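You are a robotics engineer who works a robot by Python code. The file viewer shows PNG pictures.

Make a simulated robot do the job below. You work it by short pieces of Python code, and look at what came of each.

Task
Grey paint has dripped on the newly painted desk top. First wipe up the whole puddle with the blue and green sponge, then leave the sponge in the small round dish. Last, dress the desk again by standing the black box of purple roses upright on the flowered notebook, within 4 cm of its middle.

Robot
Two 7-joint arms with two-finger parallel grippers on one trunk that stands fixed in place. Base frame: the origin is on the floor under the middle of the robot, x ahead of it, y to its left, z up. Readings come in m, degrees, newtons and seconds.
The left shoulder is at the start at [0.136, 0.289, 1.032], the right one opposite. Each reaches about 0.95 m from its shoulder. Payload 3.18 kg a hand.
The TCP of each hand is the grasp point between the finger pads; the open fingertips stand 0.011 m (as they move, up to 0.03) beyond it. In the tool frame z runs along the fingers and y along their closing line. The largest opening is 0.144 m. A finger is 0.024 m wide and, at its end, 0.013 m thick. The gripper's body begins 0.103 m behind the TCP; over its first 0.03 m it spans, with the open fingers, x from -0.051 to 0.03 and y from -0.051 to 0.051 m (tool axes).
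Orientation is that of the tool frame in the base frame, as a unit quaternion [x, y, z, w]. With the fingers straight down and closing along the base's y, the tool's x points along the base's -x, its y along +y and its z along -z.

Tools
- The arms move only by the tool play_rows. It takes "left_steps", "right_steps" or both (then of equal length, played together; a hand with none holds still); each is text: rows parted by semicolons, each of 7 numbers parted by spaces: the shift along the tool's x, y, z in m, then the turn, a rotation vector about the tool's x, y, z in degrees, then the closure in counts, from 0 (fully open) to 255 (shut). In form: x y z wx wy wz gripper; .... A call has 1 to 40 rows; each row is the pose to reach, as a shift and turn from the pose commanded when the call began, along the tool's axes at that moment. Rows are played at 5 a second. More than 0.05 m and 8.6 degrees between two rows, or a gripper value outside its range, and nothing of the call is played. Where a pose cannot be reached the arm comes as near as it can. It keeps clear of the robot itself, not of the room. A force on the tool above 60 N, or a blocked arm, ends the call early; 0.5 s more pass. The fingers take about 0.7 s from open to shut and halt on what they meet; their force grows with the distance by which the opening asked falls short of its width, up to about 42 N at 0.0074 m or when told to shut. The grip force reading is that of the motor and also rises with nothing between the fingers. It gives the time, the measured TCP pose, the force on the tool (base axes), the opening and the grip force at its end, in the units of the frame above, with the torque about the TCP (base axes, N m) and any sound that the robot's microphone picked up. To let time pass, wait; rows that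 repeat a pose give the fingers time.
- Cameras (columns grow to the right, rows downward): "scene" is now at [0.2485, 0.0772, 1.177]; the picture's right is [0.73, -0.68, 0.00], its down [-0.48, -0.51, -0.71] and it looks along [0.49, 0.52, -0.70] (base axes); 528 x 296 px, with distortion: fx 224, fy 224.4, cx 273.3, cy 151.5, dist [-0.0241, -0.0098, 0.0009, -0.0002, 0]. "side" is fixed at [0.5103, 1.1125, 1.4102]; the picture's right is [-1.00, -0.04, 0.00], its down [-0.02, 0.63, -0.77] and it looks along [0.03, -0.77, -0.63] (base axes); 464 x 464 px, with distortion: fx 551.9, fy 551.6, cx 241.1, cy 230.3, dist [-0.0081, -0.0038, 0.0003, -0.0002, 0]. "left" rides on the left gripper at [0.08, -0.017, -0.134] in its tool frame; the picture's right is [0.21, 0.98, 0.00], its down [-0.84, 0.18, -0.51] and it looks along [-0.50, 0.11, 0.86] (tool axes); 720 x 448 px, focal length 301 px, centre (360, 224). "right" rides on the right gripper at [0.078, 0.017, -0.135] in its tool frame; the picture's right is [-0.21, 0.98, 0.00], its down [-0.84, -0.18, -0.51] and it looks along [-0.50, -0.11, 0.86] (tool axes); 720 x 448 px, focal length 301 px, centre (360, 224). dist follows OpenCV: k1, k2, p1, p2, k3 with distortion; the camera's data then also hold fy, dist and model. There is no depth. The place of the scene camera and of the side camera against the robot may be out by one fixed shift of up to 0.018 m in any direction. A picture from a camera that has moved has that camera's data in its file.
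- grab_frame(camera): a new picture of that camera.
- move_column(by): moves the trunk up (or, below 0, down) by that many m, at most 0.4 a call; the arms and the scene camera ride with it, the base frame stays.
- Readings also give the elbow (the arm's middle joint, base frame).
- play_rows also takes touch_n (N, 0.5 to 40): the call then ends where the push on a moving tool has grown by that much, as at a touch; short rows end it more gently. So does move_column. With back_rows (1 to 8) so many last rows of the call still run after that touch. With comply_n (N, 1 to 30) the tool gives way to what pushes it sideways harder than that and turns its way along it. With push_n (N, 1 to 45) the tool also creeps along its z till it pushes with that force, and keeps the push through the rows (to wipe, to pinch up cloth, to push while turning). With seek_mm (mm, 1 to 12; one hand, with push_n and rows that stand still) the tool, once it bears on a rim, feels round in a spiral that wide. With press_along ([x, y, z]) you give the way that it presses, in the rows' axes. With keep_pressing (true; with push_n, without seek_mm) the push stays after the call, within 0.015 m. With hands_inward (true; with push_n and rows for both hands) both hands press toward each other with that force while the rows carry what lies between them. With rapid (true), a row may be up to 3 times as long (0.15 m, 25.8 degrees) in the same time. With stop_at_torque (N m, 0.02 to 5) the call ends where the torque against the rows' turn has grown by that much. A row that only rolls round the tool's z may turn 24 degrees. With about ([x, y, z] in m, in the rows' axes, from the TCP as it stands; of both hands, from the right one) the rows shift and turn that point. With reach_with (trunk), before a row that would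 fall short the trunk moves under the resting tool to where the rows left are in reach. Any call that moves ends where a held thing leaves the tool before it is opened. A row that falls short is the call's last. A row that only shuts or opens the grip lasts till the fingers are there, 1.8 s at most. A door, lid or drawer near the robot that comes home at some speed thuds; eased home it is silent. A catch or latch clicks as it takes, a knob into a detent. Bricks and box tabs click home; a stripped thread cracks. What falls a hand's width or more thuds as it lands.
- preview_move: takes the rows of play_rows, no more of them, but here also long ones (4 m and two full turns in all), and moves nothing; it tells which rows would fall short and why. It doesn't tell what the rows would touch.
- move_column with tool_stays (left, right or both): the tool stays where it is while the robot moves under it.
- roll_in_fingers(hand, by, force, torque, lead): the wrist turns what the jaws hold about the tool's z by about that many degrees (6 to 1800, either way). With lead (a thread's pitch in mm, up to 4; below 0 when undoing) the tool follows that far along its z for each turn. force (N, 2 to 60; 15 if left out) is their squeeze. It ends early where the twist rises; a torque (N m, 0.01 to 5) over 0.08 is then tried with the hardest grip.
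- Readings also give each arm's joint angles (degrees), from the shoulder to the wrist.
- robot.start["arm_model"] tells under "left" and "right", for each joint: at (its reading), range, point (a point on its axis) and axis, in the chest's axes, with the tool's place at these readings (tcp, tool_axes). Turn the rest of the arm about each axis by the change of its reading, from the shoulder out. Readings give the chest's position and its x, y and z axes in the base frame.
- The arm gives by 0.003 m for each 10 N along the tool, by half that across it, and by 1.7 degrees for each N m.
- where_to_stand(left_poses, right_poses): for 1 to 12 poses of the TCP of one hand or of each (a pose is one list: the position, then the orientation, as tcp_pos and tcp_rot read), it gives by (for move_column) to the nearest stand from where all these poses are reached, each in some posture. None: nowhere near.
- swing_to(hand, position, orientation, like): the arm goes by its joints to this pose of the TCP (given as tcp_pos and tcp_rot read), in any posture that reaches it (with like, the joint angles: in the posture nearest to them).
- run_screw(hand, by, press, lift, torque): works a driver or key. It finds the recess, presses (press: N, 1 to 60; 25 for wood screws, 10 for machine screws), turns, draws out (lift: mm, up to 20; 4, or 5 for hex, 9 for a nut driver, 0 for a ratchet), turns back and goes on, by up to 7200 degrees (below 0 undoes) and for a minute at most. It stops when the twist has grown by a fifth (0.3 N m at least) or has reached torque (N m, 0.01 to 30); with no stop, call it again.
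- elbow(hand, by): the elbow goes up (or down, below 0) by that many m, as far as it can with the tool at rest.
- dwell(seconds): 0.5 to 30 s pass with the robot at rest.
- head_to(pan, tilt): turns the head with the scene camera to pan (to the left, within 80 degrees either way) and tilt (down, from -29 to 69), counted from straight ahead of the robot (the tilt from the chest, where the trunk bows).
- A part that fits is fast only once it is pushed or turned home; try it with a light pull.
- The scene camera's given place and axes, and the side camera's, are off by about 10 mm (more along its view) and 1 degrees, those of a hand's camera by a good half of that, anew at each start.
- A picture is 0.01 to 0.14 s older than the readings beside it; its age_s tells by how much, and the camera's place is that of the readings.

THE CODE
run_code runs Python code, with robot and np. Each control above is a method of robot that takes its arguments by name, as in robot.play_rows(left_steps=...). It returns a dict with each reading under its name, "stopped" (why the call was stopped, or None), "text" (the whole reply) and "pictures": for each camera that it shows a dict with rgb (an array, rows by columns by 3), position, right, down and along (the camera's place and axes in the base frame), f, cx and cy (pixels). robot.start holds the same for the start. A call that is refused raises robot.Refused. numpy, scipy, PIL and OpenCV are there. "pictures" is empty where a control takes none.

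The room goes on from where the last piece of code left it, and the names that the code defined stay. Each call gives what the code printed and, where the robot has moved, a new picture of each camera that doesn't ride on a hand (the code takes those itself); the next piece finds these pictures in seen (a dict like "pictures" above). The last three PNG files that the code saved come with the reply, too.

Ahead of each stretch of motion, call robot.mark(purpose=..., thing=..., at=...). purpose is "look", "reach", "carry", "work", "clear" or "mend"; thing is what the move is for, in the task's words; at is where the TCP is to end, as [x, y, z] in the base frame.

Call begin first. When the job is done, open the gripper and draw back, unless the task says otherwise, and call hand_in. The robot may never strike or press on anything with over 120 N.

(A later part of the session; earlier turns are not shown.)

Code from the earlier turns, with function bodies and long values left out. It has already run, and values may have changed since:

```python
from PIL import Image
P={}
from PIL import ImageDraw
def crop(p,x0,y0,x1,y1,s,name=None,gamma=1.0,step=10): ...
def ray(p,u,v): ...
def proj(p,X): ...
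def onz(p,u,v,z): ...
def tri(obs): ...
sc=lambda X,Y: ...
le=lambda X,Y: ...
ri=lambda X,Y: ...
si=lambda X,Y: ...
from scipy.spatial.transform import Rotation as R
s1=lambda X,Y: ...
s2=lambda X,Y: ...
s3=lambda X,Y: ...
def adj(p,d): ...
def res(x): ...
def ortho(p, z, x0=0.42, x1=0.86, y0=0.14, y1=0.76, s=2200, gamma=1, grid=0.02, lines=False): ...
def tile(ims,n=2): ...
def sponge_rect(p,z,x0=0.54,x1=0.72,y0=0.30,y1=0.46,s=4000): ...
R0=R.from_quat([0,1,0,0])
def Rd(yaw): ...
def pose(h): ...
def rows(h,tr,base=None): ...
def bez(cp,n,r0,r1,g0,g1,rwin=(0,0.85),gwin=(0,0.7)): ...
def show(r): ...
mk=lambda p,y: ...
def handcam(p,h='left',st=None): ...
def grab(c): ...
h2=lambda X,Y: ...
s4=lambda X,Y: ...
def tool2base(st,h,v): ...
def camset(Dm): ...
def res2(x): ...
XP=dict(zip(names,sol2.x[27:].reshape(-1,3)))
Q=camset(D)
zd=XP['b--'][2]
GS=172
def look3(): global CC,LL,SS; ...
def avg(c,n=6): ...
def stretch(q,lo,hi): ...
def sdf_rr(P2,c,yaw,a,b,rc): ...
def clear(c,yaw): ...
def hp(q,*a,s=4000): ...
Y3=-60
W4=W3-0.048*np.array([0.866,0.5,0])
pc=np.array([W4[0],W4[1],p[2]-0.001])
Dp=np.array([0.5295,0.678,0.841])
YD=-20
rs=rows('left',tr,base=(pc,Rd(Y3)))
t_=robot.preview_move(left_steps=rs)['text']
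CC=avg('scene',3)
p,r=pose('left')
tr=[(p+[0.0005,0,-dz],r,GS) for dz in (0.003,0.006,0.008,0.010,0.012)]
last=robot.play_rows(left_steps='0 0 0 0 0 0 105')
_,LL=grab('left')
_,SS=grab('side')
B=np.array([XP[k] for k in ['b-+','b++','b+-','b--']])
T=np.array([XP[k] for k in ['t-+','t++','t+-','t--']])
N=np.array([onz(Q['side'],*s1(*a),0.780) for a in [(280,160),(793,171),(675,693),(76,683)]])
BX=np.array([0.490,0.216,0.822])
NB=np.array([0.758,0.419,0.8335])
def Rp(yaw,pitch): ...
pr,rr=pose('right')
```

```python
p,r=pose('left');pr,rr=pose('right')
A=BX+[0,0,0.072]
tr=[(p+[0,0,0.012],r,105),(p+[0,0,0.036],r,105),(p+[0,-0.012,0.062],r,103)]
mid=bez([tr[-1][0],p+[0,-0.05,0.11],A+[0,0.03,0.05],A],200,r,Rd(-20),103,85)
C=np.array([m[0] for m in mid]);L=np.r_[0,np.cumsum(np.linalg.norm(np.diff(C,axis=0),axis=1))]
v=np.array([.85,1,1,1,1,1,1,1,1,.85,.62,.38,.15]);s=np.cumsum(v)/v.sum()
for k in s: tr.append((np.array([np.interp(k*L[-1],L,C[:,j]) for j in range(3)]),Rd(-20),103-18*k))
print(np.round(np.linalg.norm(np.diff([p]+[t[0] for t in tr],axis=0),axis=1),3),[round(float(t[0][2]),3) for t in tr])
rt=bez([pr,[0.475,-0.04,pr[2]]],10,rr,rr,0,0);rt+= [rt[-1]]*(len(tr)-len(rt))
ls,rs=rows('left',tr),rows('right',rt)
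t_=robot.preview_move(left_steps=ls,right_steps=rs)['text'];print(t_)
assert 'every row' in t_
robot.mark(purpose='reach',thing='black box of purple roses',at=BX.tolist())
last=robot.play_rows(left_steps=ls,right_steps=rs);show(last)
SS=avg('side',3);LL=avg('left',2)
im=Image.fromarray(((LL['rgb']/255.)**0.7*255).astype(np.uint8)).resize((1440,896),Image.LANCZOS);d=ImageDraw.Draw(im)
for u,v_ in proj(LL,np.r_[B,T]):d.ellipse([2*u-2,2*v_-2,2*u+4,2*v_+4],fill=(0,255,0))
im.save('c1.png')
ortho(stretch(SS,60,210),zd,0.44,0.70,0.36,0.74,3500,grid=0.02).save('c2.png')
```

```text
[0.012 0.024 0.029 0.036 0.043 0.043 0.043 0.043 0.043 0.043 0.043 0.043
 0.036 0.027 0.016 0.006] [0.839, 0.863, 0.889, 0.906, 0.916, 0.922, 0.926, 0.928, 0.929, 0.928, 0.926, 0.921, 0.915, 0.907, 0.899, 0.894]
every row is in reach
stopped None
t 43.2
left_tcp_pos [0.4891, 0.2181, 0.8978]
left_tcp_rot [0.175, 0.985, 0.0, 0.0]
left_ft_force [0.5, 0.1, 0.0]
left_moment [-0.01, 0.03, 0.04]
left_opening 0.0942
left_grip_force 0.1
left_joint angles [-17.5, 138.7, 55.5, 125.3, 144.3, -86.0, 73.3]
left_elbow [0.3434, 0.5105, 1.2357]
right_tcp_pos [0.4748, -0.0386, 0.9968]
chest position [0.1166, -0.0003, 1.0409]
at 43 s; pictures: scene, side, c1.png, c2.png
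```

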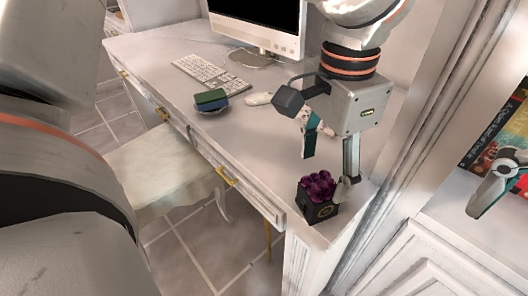

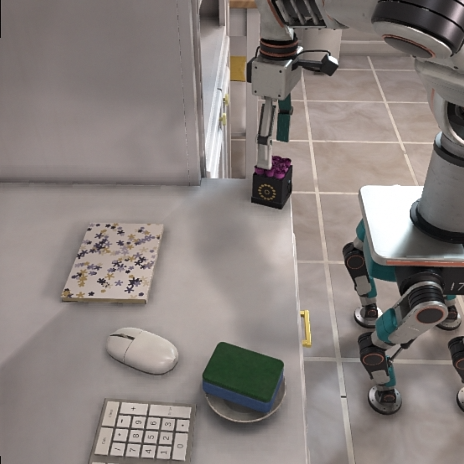

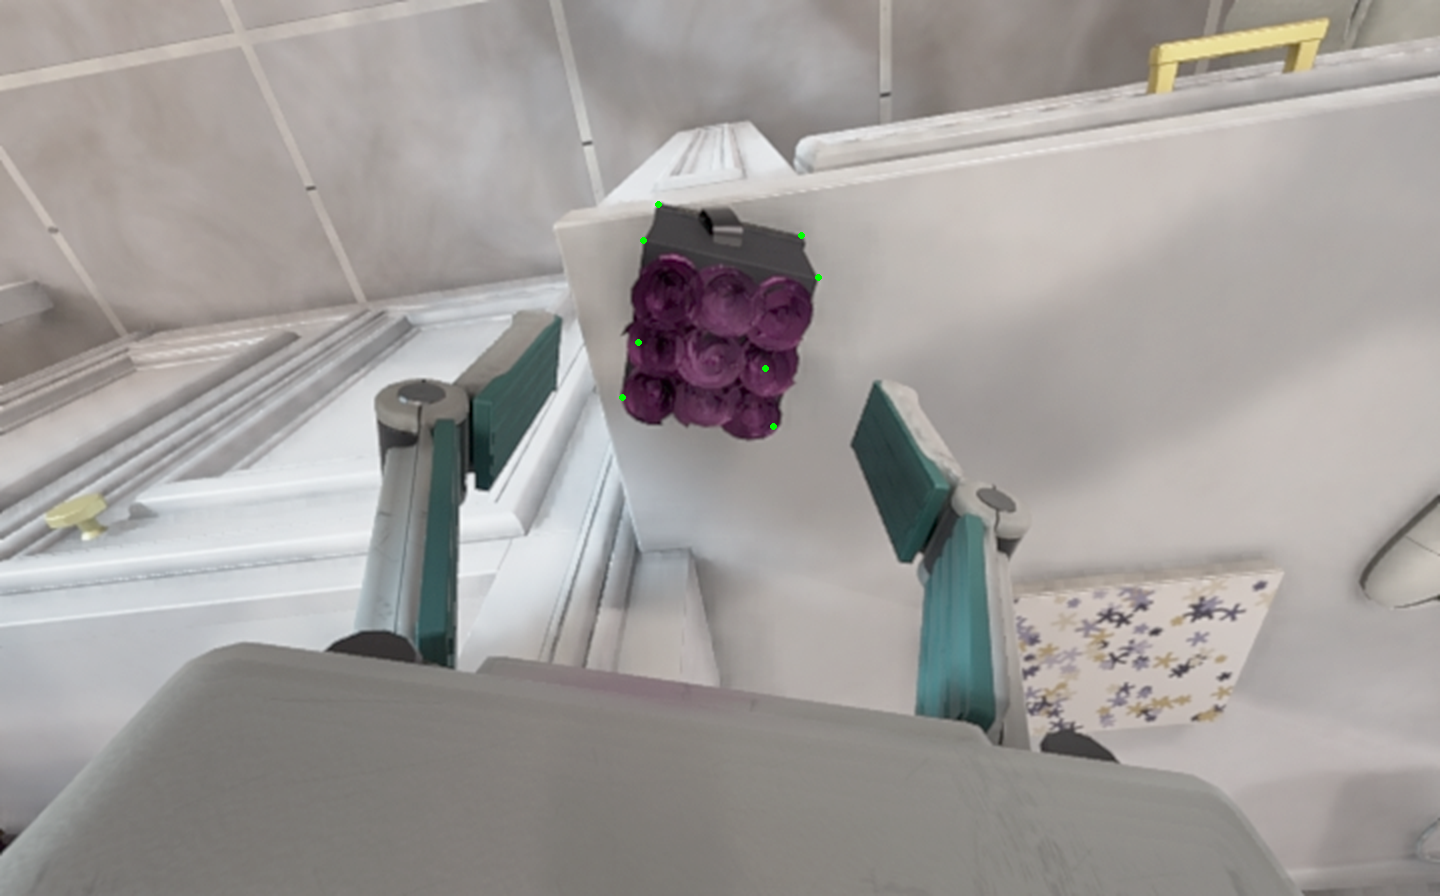

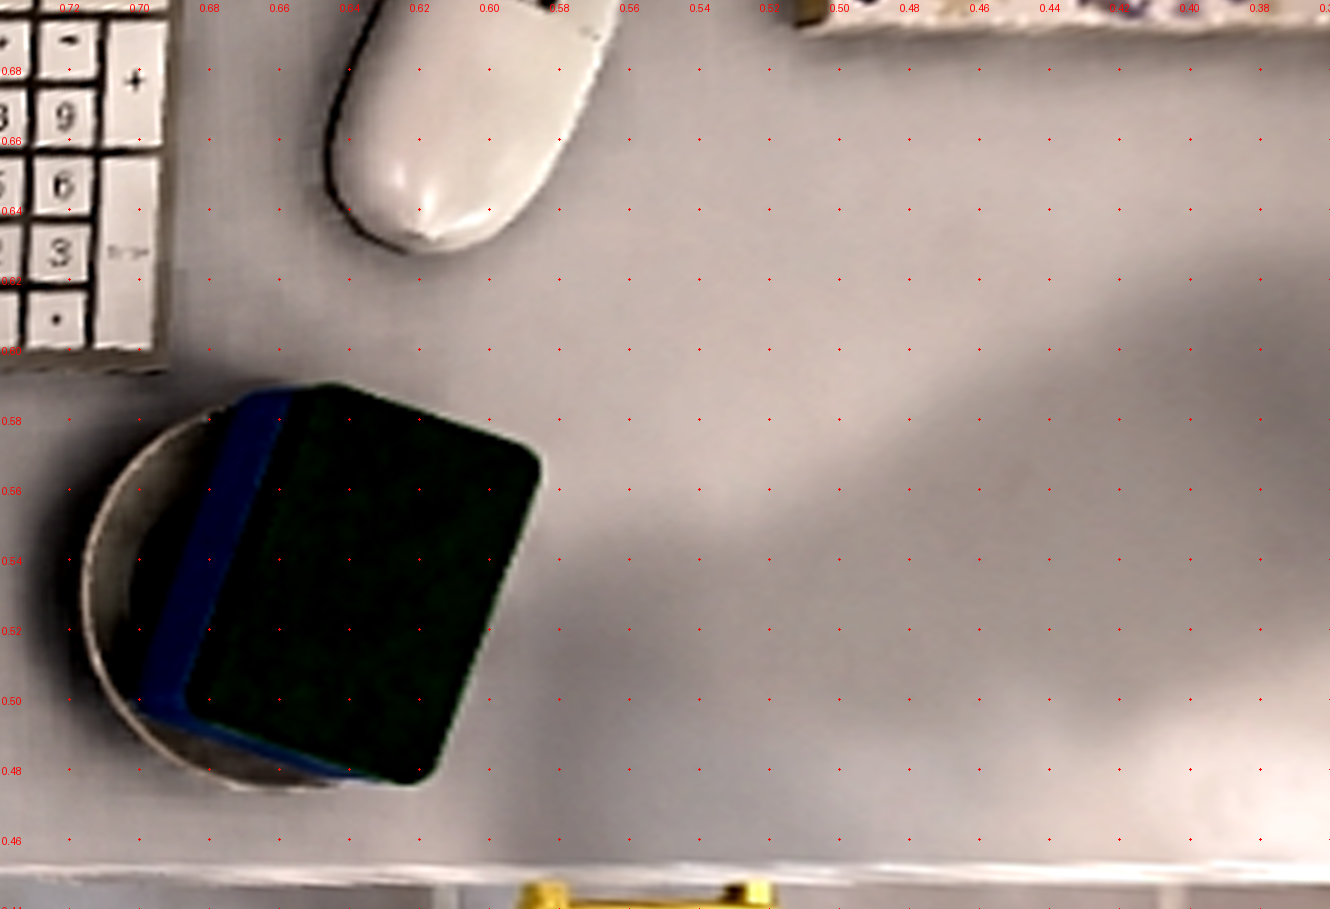

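```python
p,r=pose('left');GB=161
pc=(p+A)/2
tr=bez([pc,BX],6,r,Rd(-20),85,105,gwin=(0.5,1))+[(BX,Rd(-20),GB)]
last=robot.play_rows(left_steps=rows('left',tr,base=(pc,r)));show(last)
_,LL=grab('left');crop(LL,220,100,520,320,4,'c1.png',0.7)
_,CC=grab('scene');crop(CC,260,130,380,240,8,'c2.png',0.7)
```

```text
stopped None
t 45.8
left_tcp_pos [0.4898, 0.2139, 0.8227]
left_tcp_rot [0.173, 0.985, 0.0, 0.0]
left_ft_force [0.7, -0.6, 0.7]
left_moment [-0.01, 0.02, 0.02]
left_opening 0.0597
left_grip_force 32.3
left_joint angles [-26.8, 139.6, 52.9, 127.9, 130.2, -77.8, 76.0]
left_elbow [0.376, 0.5076, 1.2014]
right_tcp_pos [0.4753, -0.0391, 0.9966]
chest position [0.1179, -0.0, 1.042]
at 46 s; pictures: scene, side, c1.png, c2.png
```

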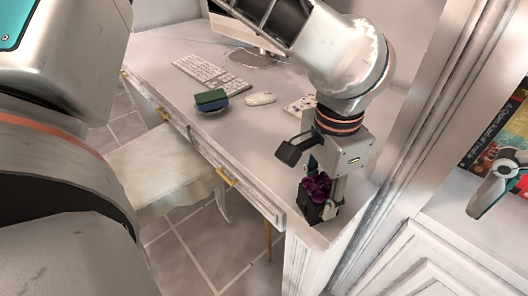

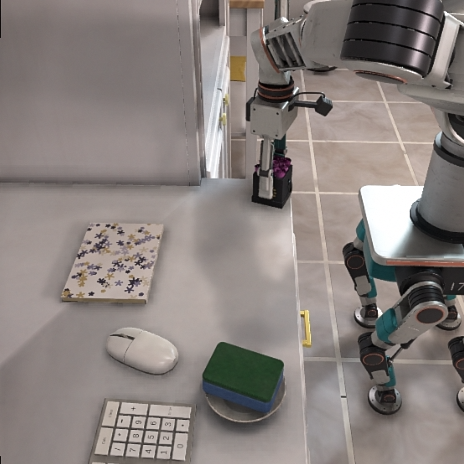

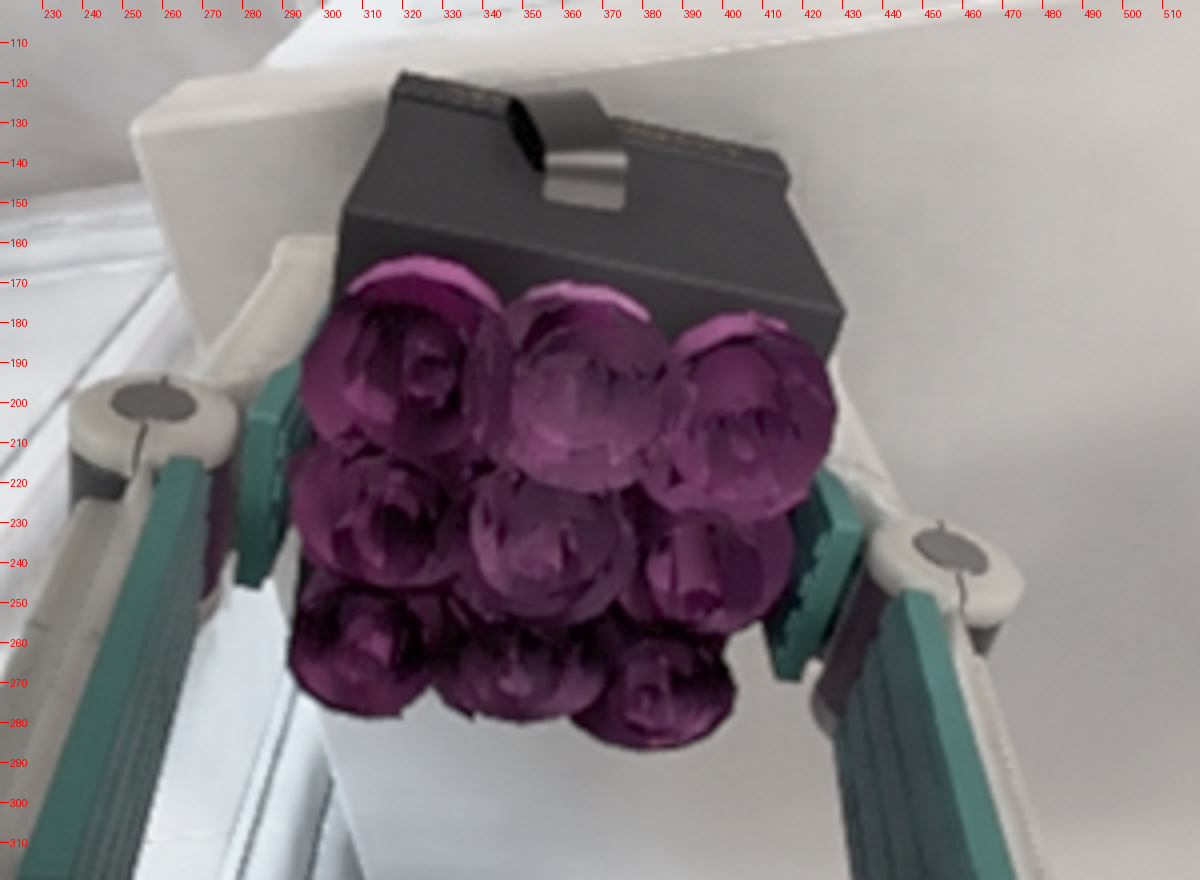

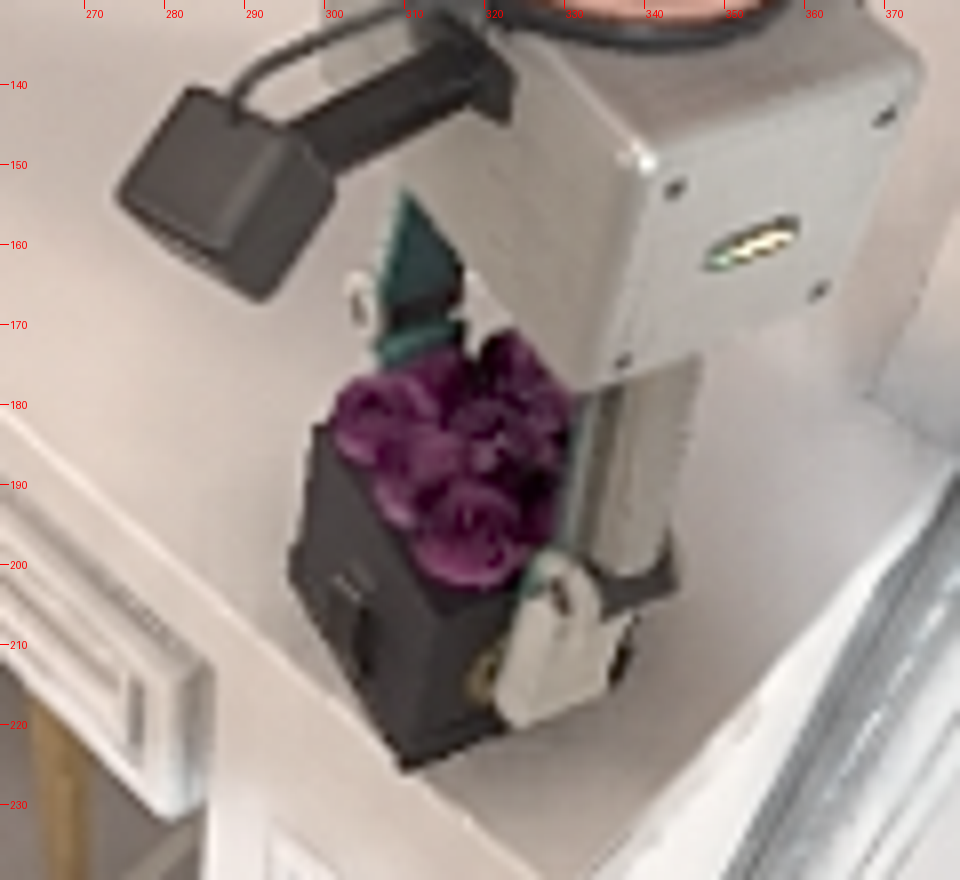

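```python
p,r=pose('left');NB=np.array([0.758,0.419,p[2]+0.0115]);E=NB+[0,0,0.013]
tr=bez([p,p+[0,0.01,0.09],np.array([0.58,0.38,0.89]),E+[0,0,0.06],E],15,r,Rd(0),GB,GB,rwin=(0.08,0.85))
ls=rows('left',tr)
print(np.round([t[0] for t in tr],3))
t_=robot.preview_move(left_steps=ls)['text'];print(t_)
assert 'every row' in t_
robot.mark(purpose='carry',thing='black box of purple roses',at=NB.round(4).tolist())
last=robot.play_rows(left_steps=ls);show(last)
if last['stopped'] is None:
    p,r=pose('left');h=p[2]-NB[2]
    dzs=list(np.arange(0.004,h-0.001,0.004));dzs+=list(np.arange(dzs[-1]+0.002,h+0.007,0.002))
    last=robot.play_rows(left_steps=rows('left',[(p-[0,0,dz],r,GB) for dz in dzs]),touch_n=3);show(last)
_,LL=grab('left');Image.fromarray(LL['rgb']).resize((1440,896),Image.LANCZOS).save('c1.png')
_,SS=grab('side');crop(SS,40,180,190,320,7,'c2.png',0.7)
```

```text
[[0.49  0.215 0.827]
 [0.491 0.218 0.839]
 [0.497 0.228 0.856]
 [0.509 0.247 0.871]
 [0.529 0.271 0.882]
 [0.554 0.298 0.889]
 [0.584 0.325 0.892]
 [0.617 0.349 0.893]
 [0.65  0.371 0.892]
 [0.683 0.389 0.889]
 [0.712 0.403 0.883]
 [0.737 0.413 0.875]
 [0.752 0.418 0.863]
 [0.758 0.419 0.851]
 [0.758 0.419 0.847]]
every row is in reach
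stopped None
t 49.4
left_tcp_pos [0.7578, 0.4195, 0.8458]
left_tcp_rot [-0.001, 1.0, -0.001, 0.0]
left_ft_force [-0.1, -1.3, -0.6]
left_moment [0.01, 0.01, 0.03]
left_opening 0.0597
left_grip_force 26.0
left_joint angles [-47.3, 142.0, 63.5, 59.3, 142.0, -102.3, 49.0]
left_elbow [0.426, 0.4906, 1.1125]
right_tcp_pos [0.4755, -0.039, 0.9981]
chest position [0.1174, -0.0001, 1.0425]
stopped stopped in row 7 (left hand): the force on the tool changed by as much as was asked; the commanded pose now lies on the row's line, as far along as the tool got
t 51.4
left_tcp_pos [0.7563, 0.4204, 0.8343]
left_tcp_rot [-0.001, 1.0, -0.001, 0.0]
left_ft_force [-1.3, -0.1, 1.3]
left_moment [0.04, -0.03, -0.02]
left_opening 0.0597
left_grip_force 26.1
left_joint angles [-48.0, 141.8, 63.1, 59.8, 141.0, -100.7, 48.5]
left_elbow [0.427, 0.4937, 1.1106]
right_tcp_pos [0.4756, -0.0376, 0.9973]
chest position [0.1177, -0.0, 1.0422]
at 51 s; pictures: scene, side, c1.png, c2.png
```

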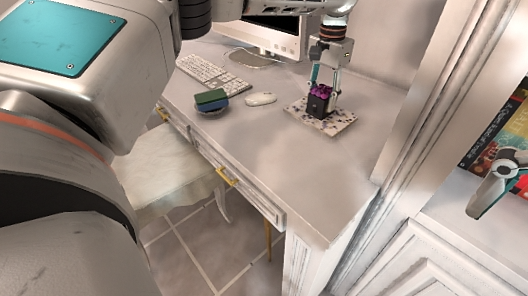

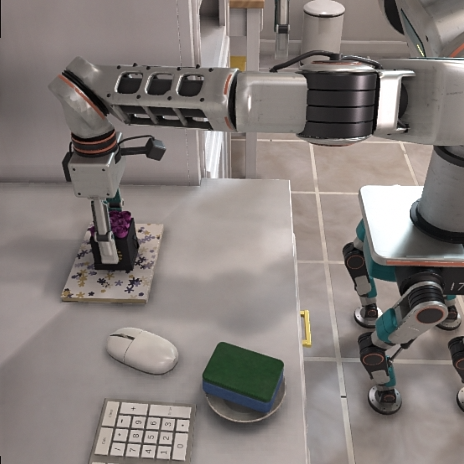

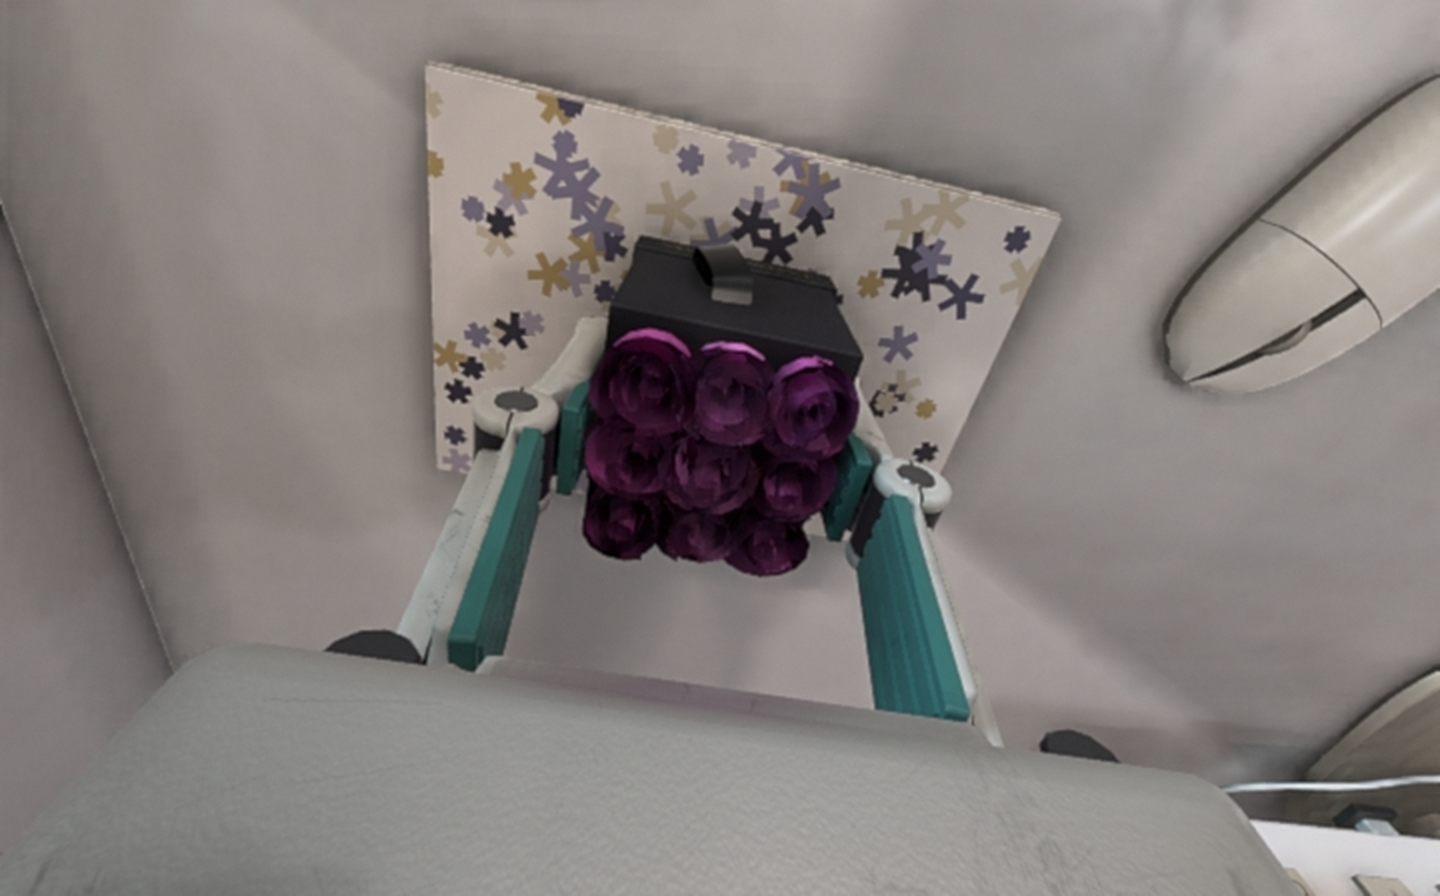

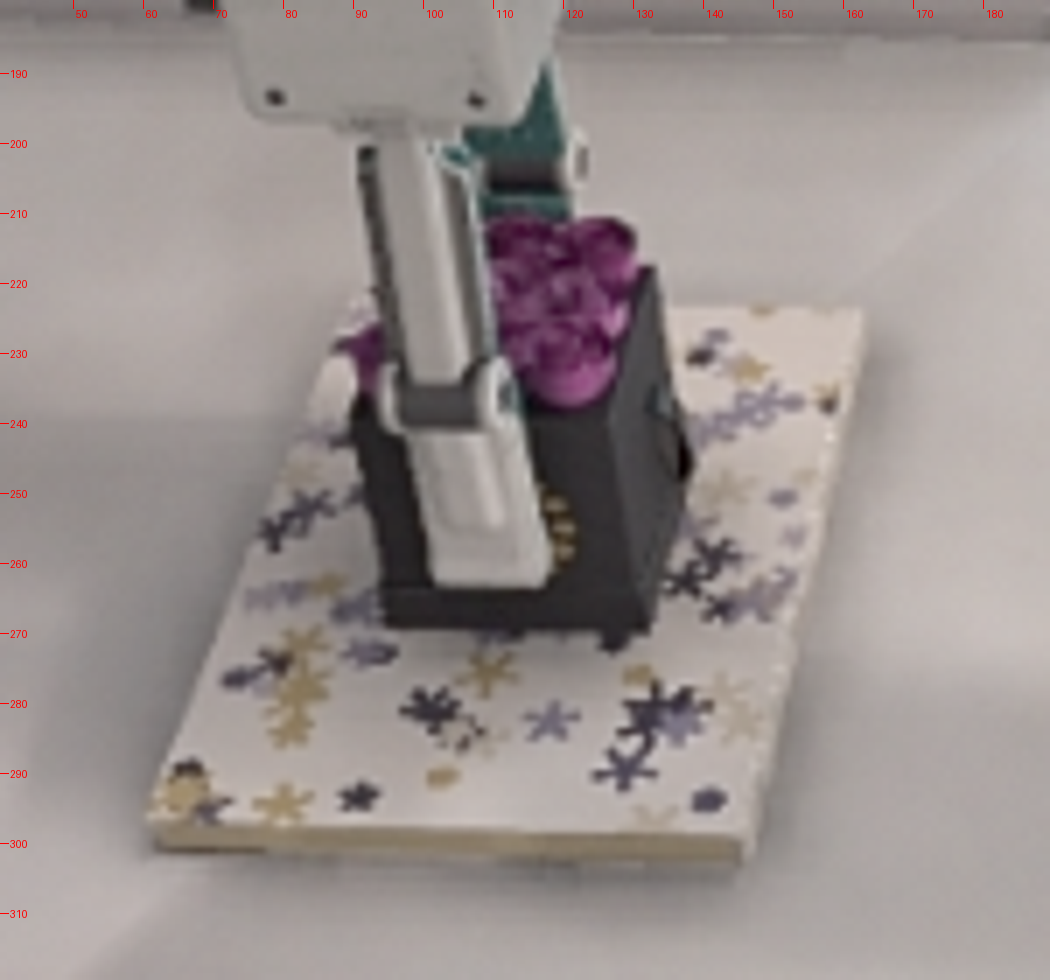

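```python
p,r=pose('left');F=np.array([0.60,0.44,0.97])
tr=[(p,r,80)]+bez([p,p+[0,0,0.09],p+[-0.03,0,0.125],F],9,r,r,80,0,gwin=(0.1,0.7))
ls=rows('left',tr)
t_=robot.preview_move(left_steps=ls)['text'];print(t_)
assert 'every row' in t_
robot.mark(purpose='clear',thing='black box of purple roses',at=F.tolist())
last=robot.play_rows(left_steps=ls);show(last)
SS=avg('side',3);LL=avg('left',3)
Image.fromarray(LL['rgb']).resize((1440,896),Image.LANCZOS).save('c1.png')
tile([ortho(q,0.780,0.67,0.85,0.30,0.54,3000,gamma=0.7) for q in (SS,LL)]).save('c2.png')
tile([Image.fromarray(q['rgb']).resize((928,928),Image.LANCZOS) for q in (P['side'],SS)]).save('c3.png')
```

```text
every row is in reach
stopped None
t 54.4
left_tcp_pos [0.6016, 0.4389, 0.9664]
left_tcp_rot [-0.001, 1.0, -0.001, -0.002]
left_ft_force [-0.2, 0.2, 0.6]
left_moment [0.0, -0.01, -0.04]
left_opening 0.1435
left_grip_force 0.0
left_joint angles [-20.1, 122.2, 56.7, 93.9, 152.4, -117.3, 69.8]
left_elbow [0.298, 0.5845, 1.1754]
right_tcp_pos [0.4757, -0.0375, 0.9974]
chest position [0.1179, 0.0001, 1.0421]
at 54 s; pictures: scene, side, c1.png, c2.png, c3.png
```

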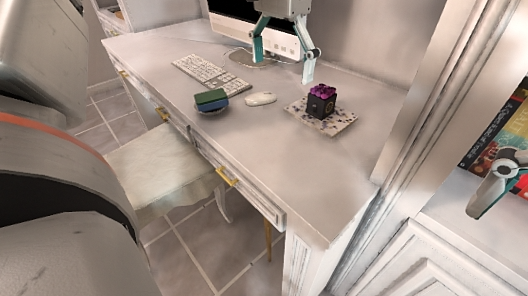

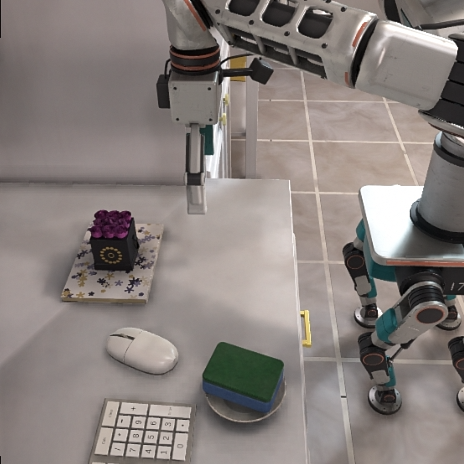

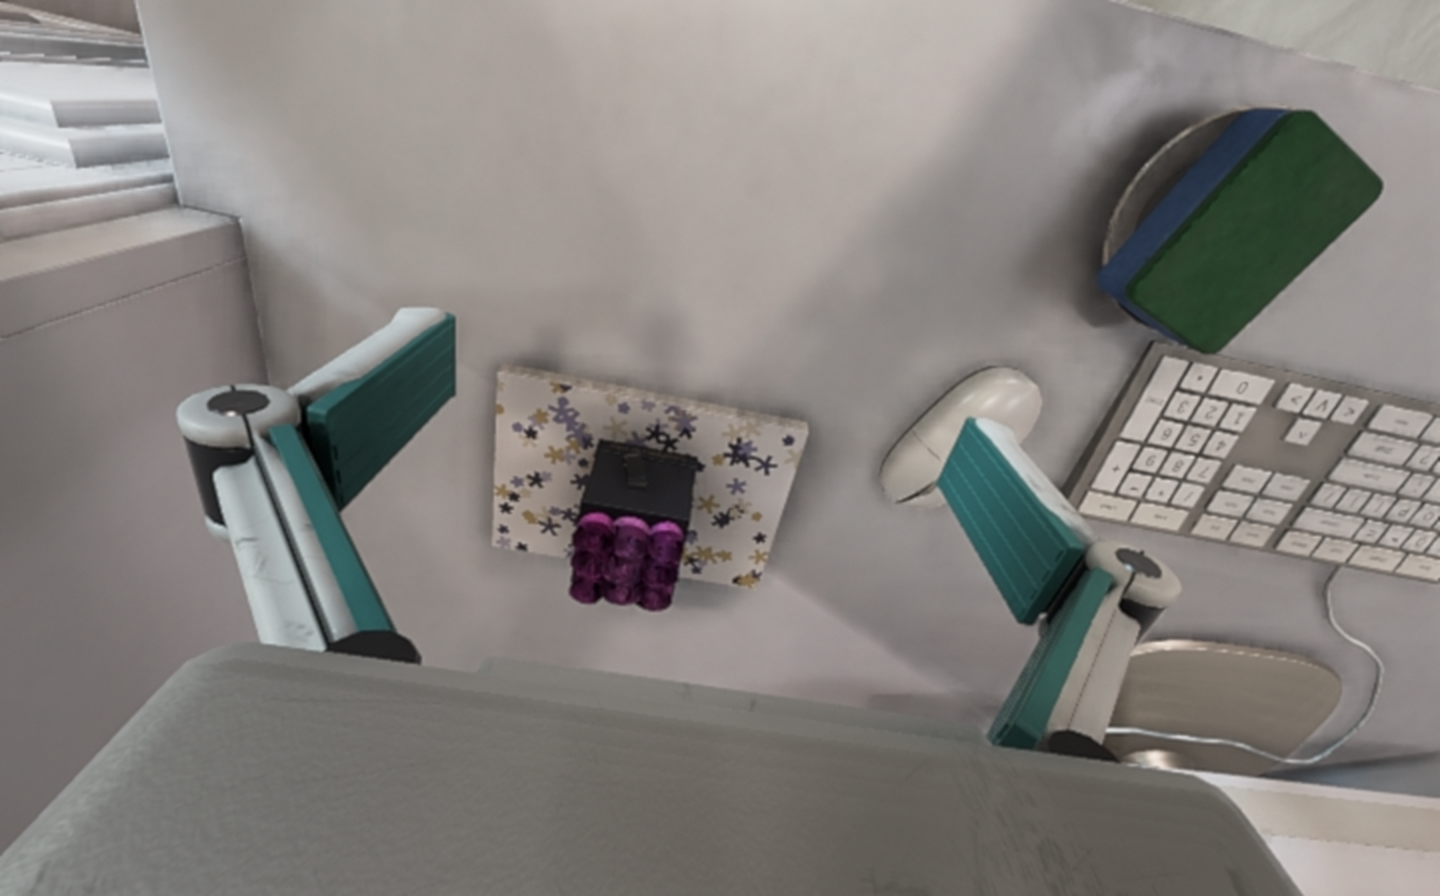

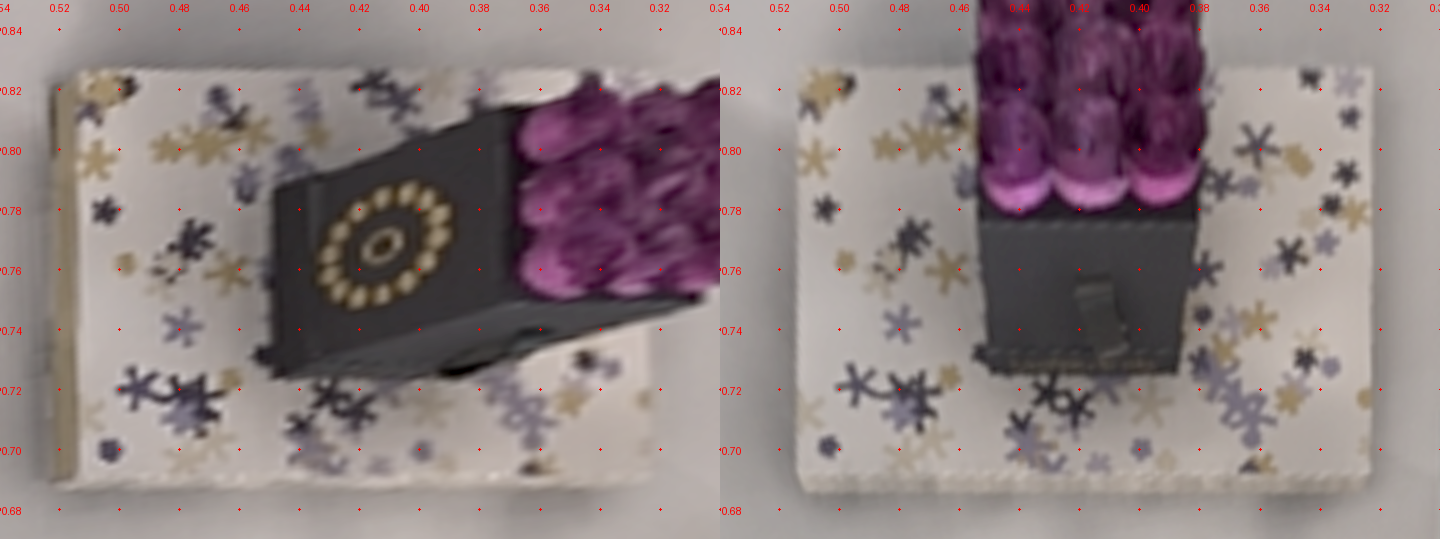

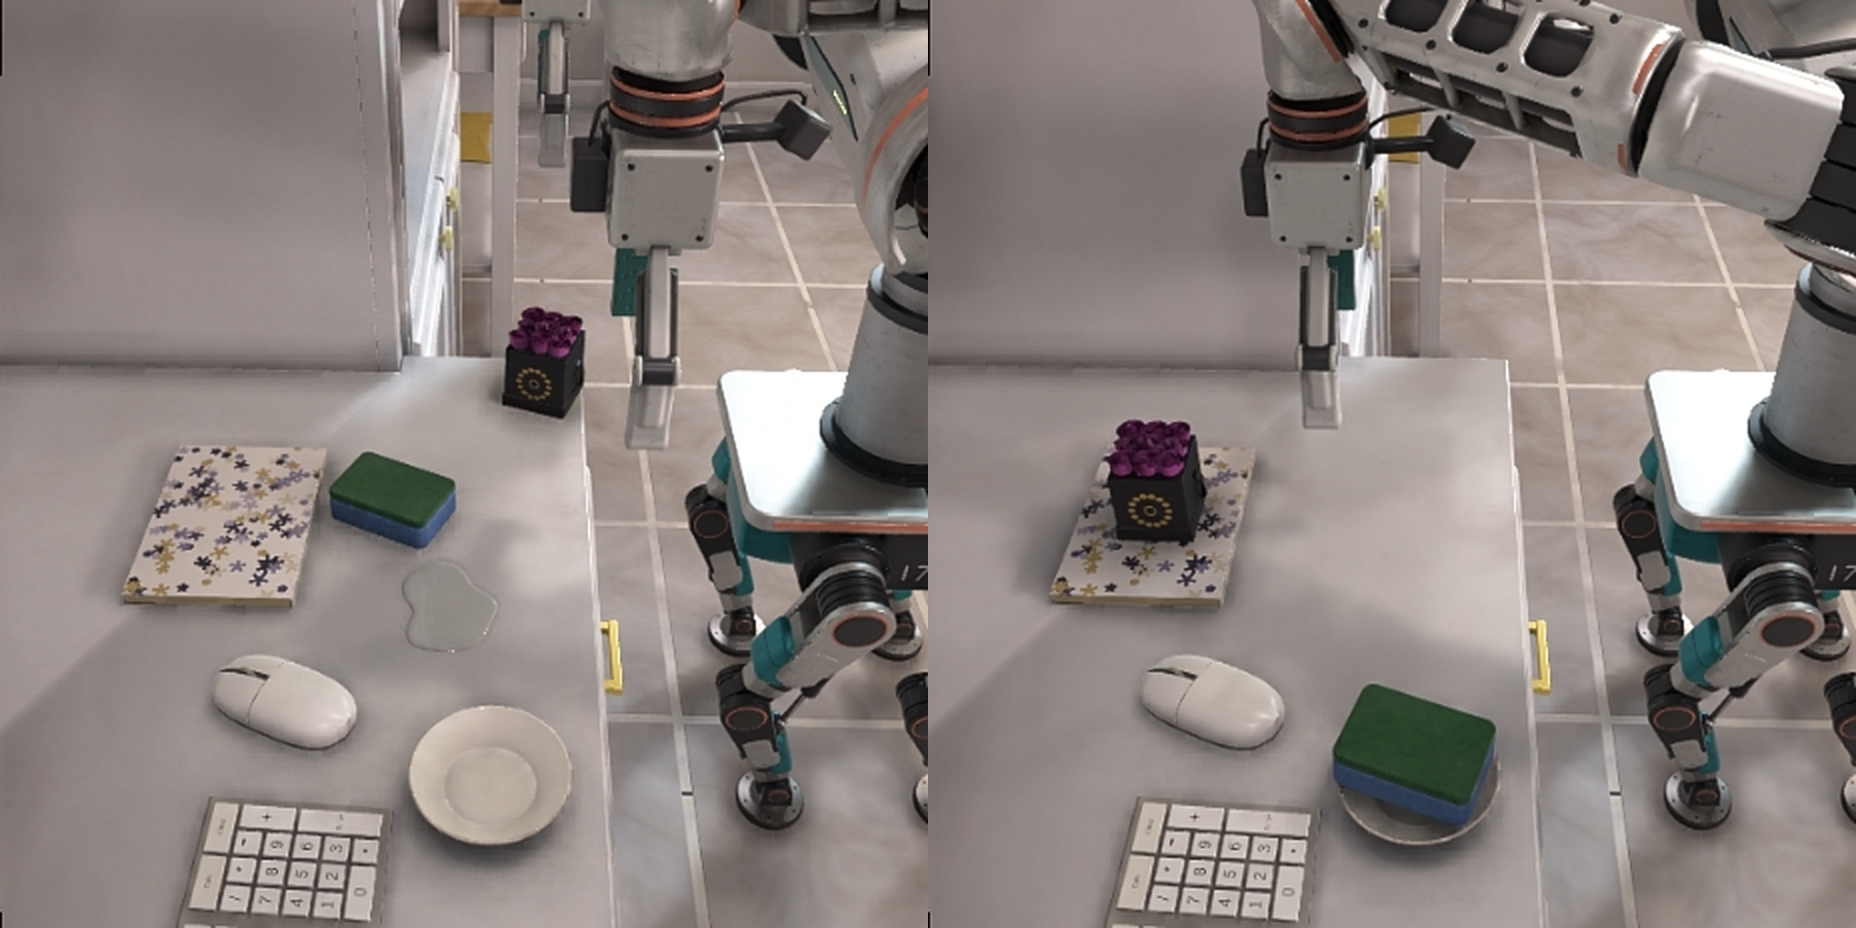

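Request:
hand_in()

```text
Handed in.
```

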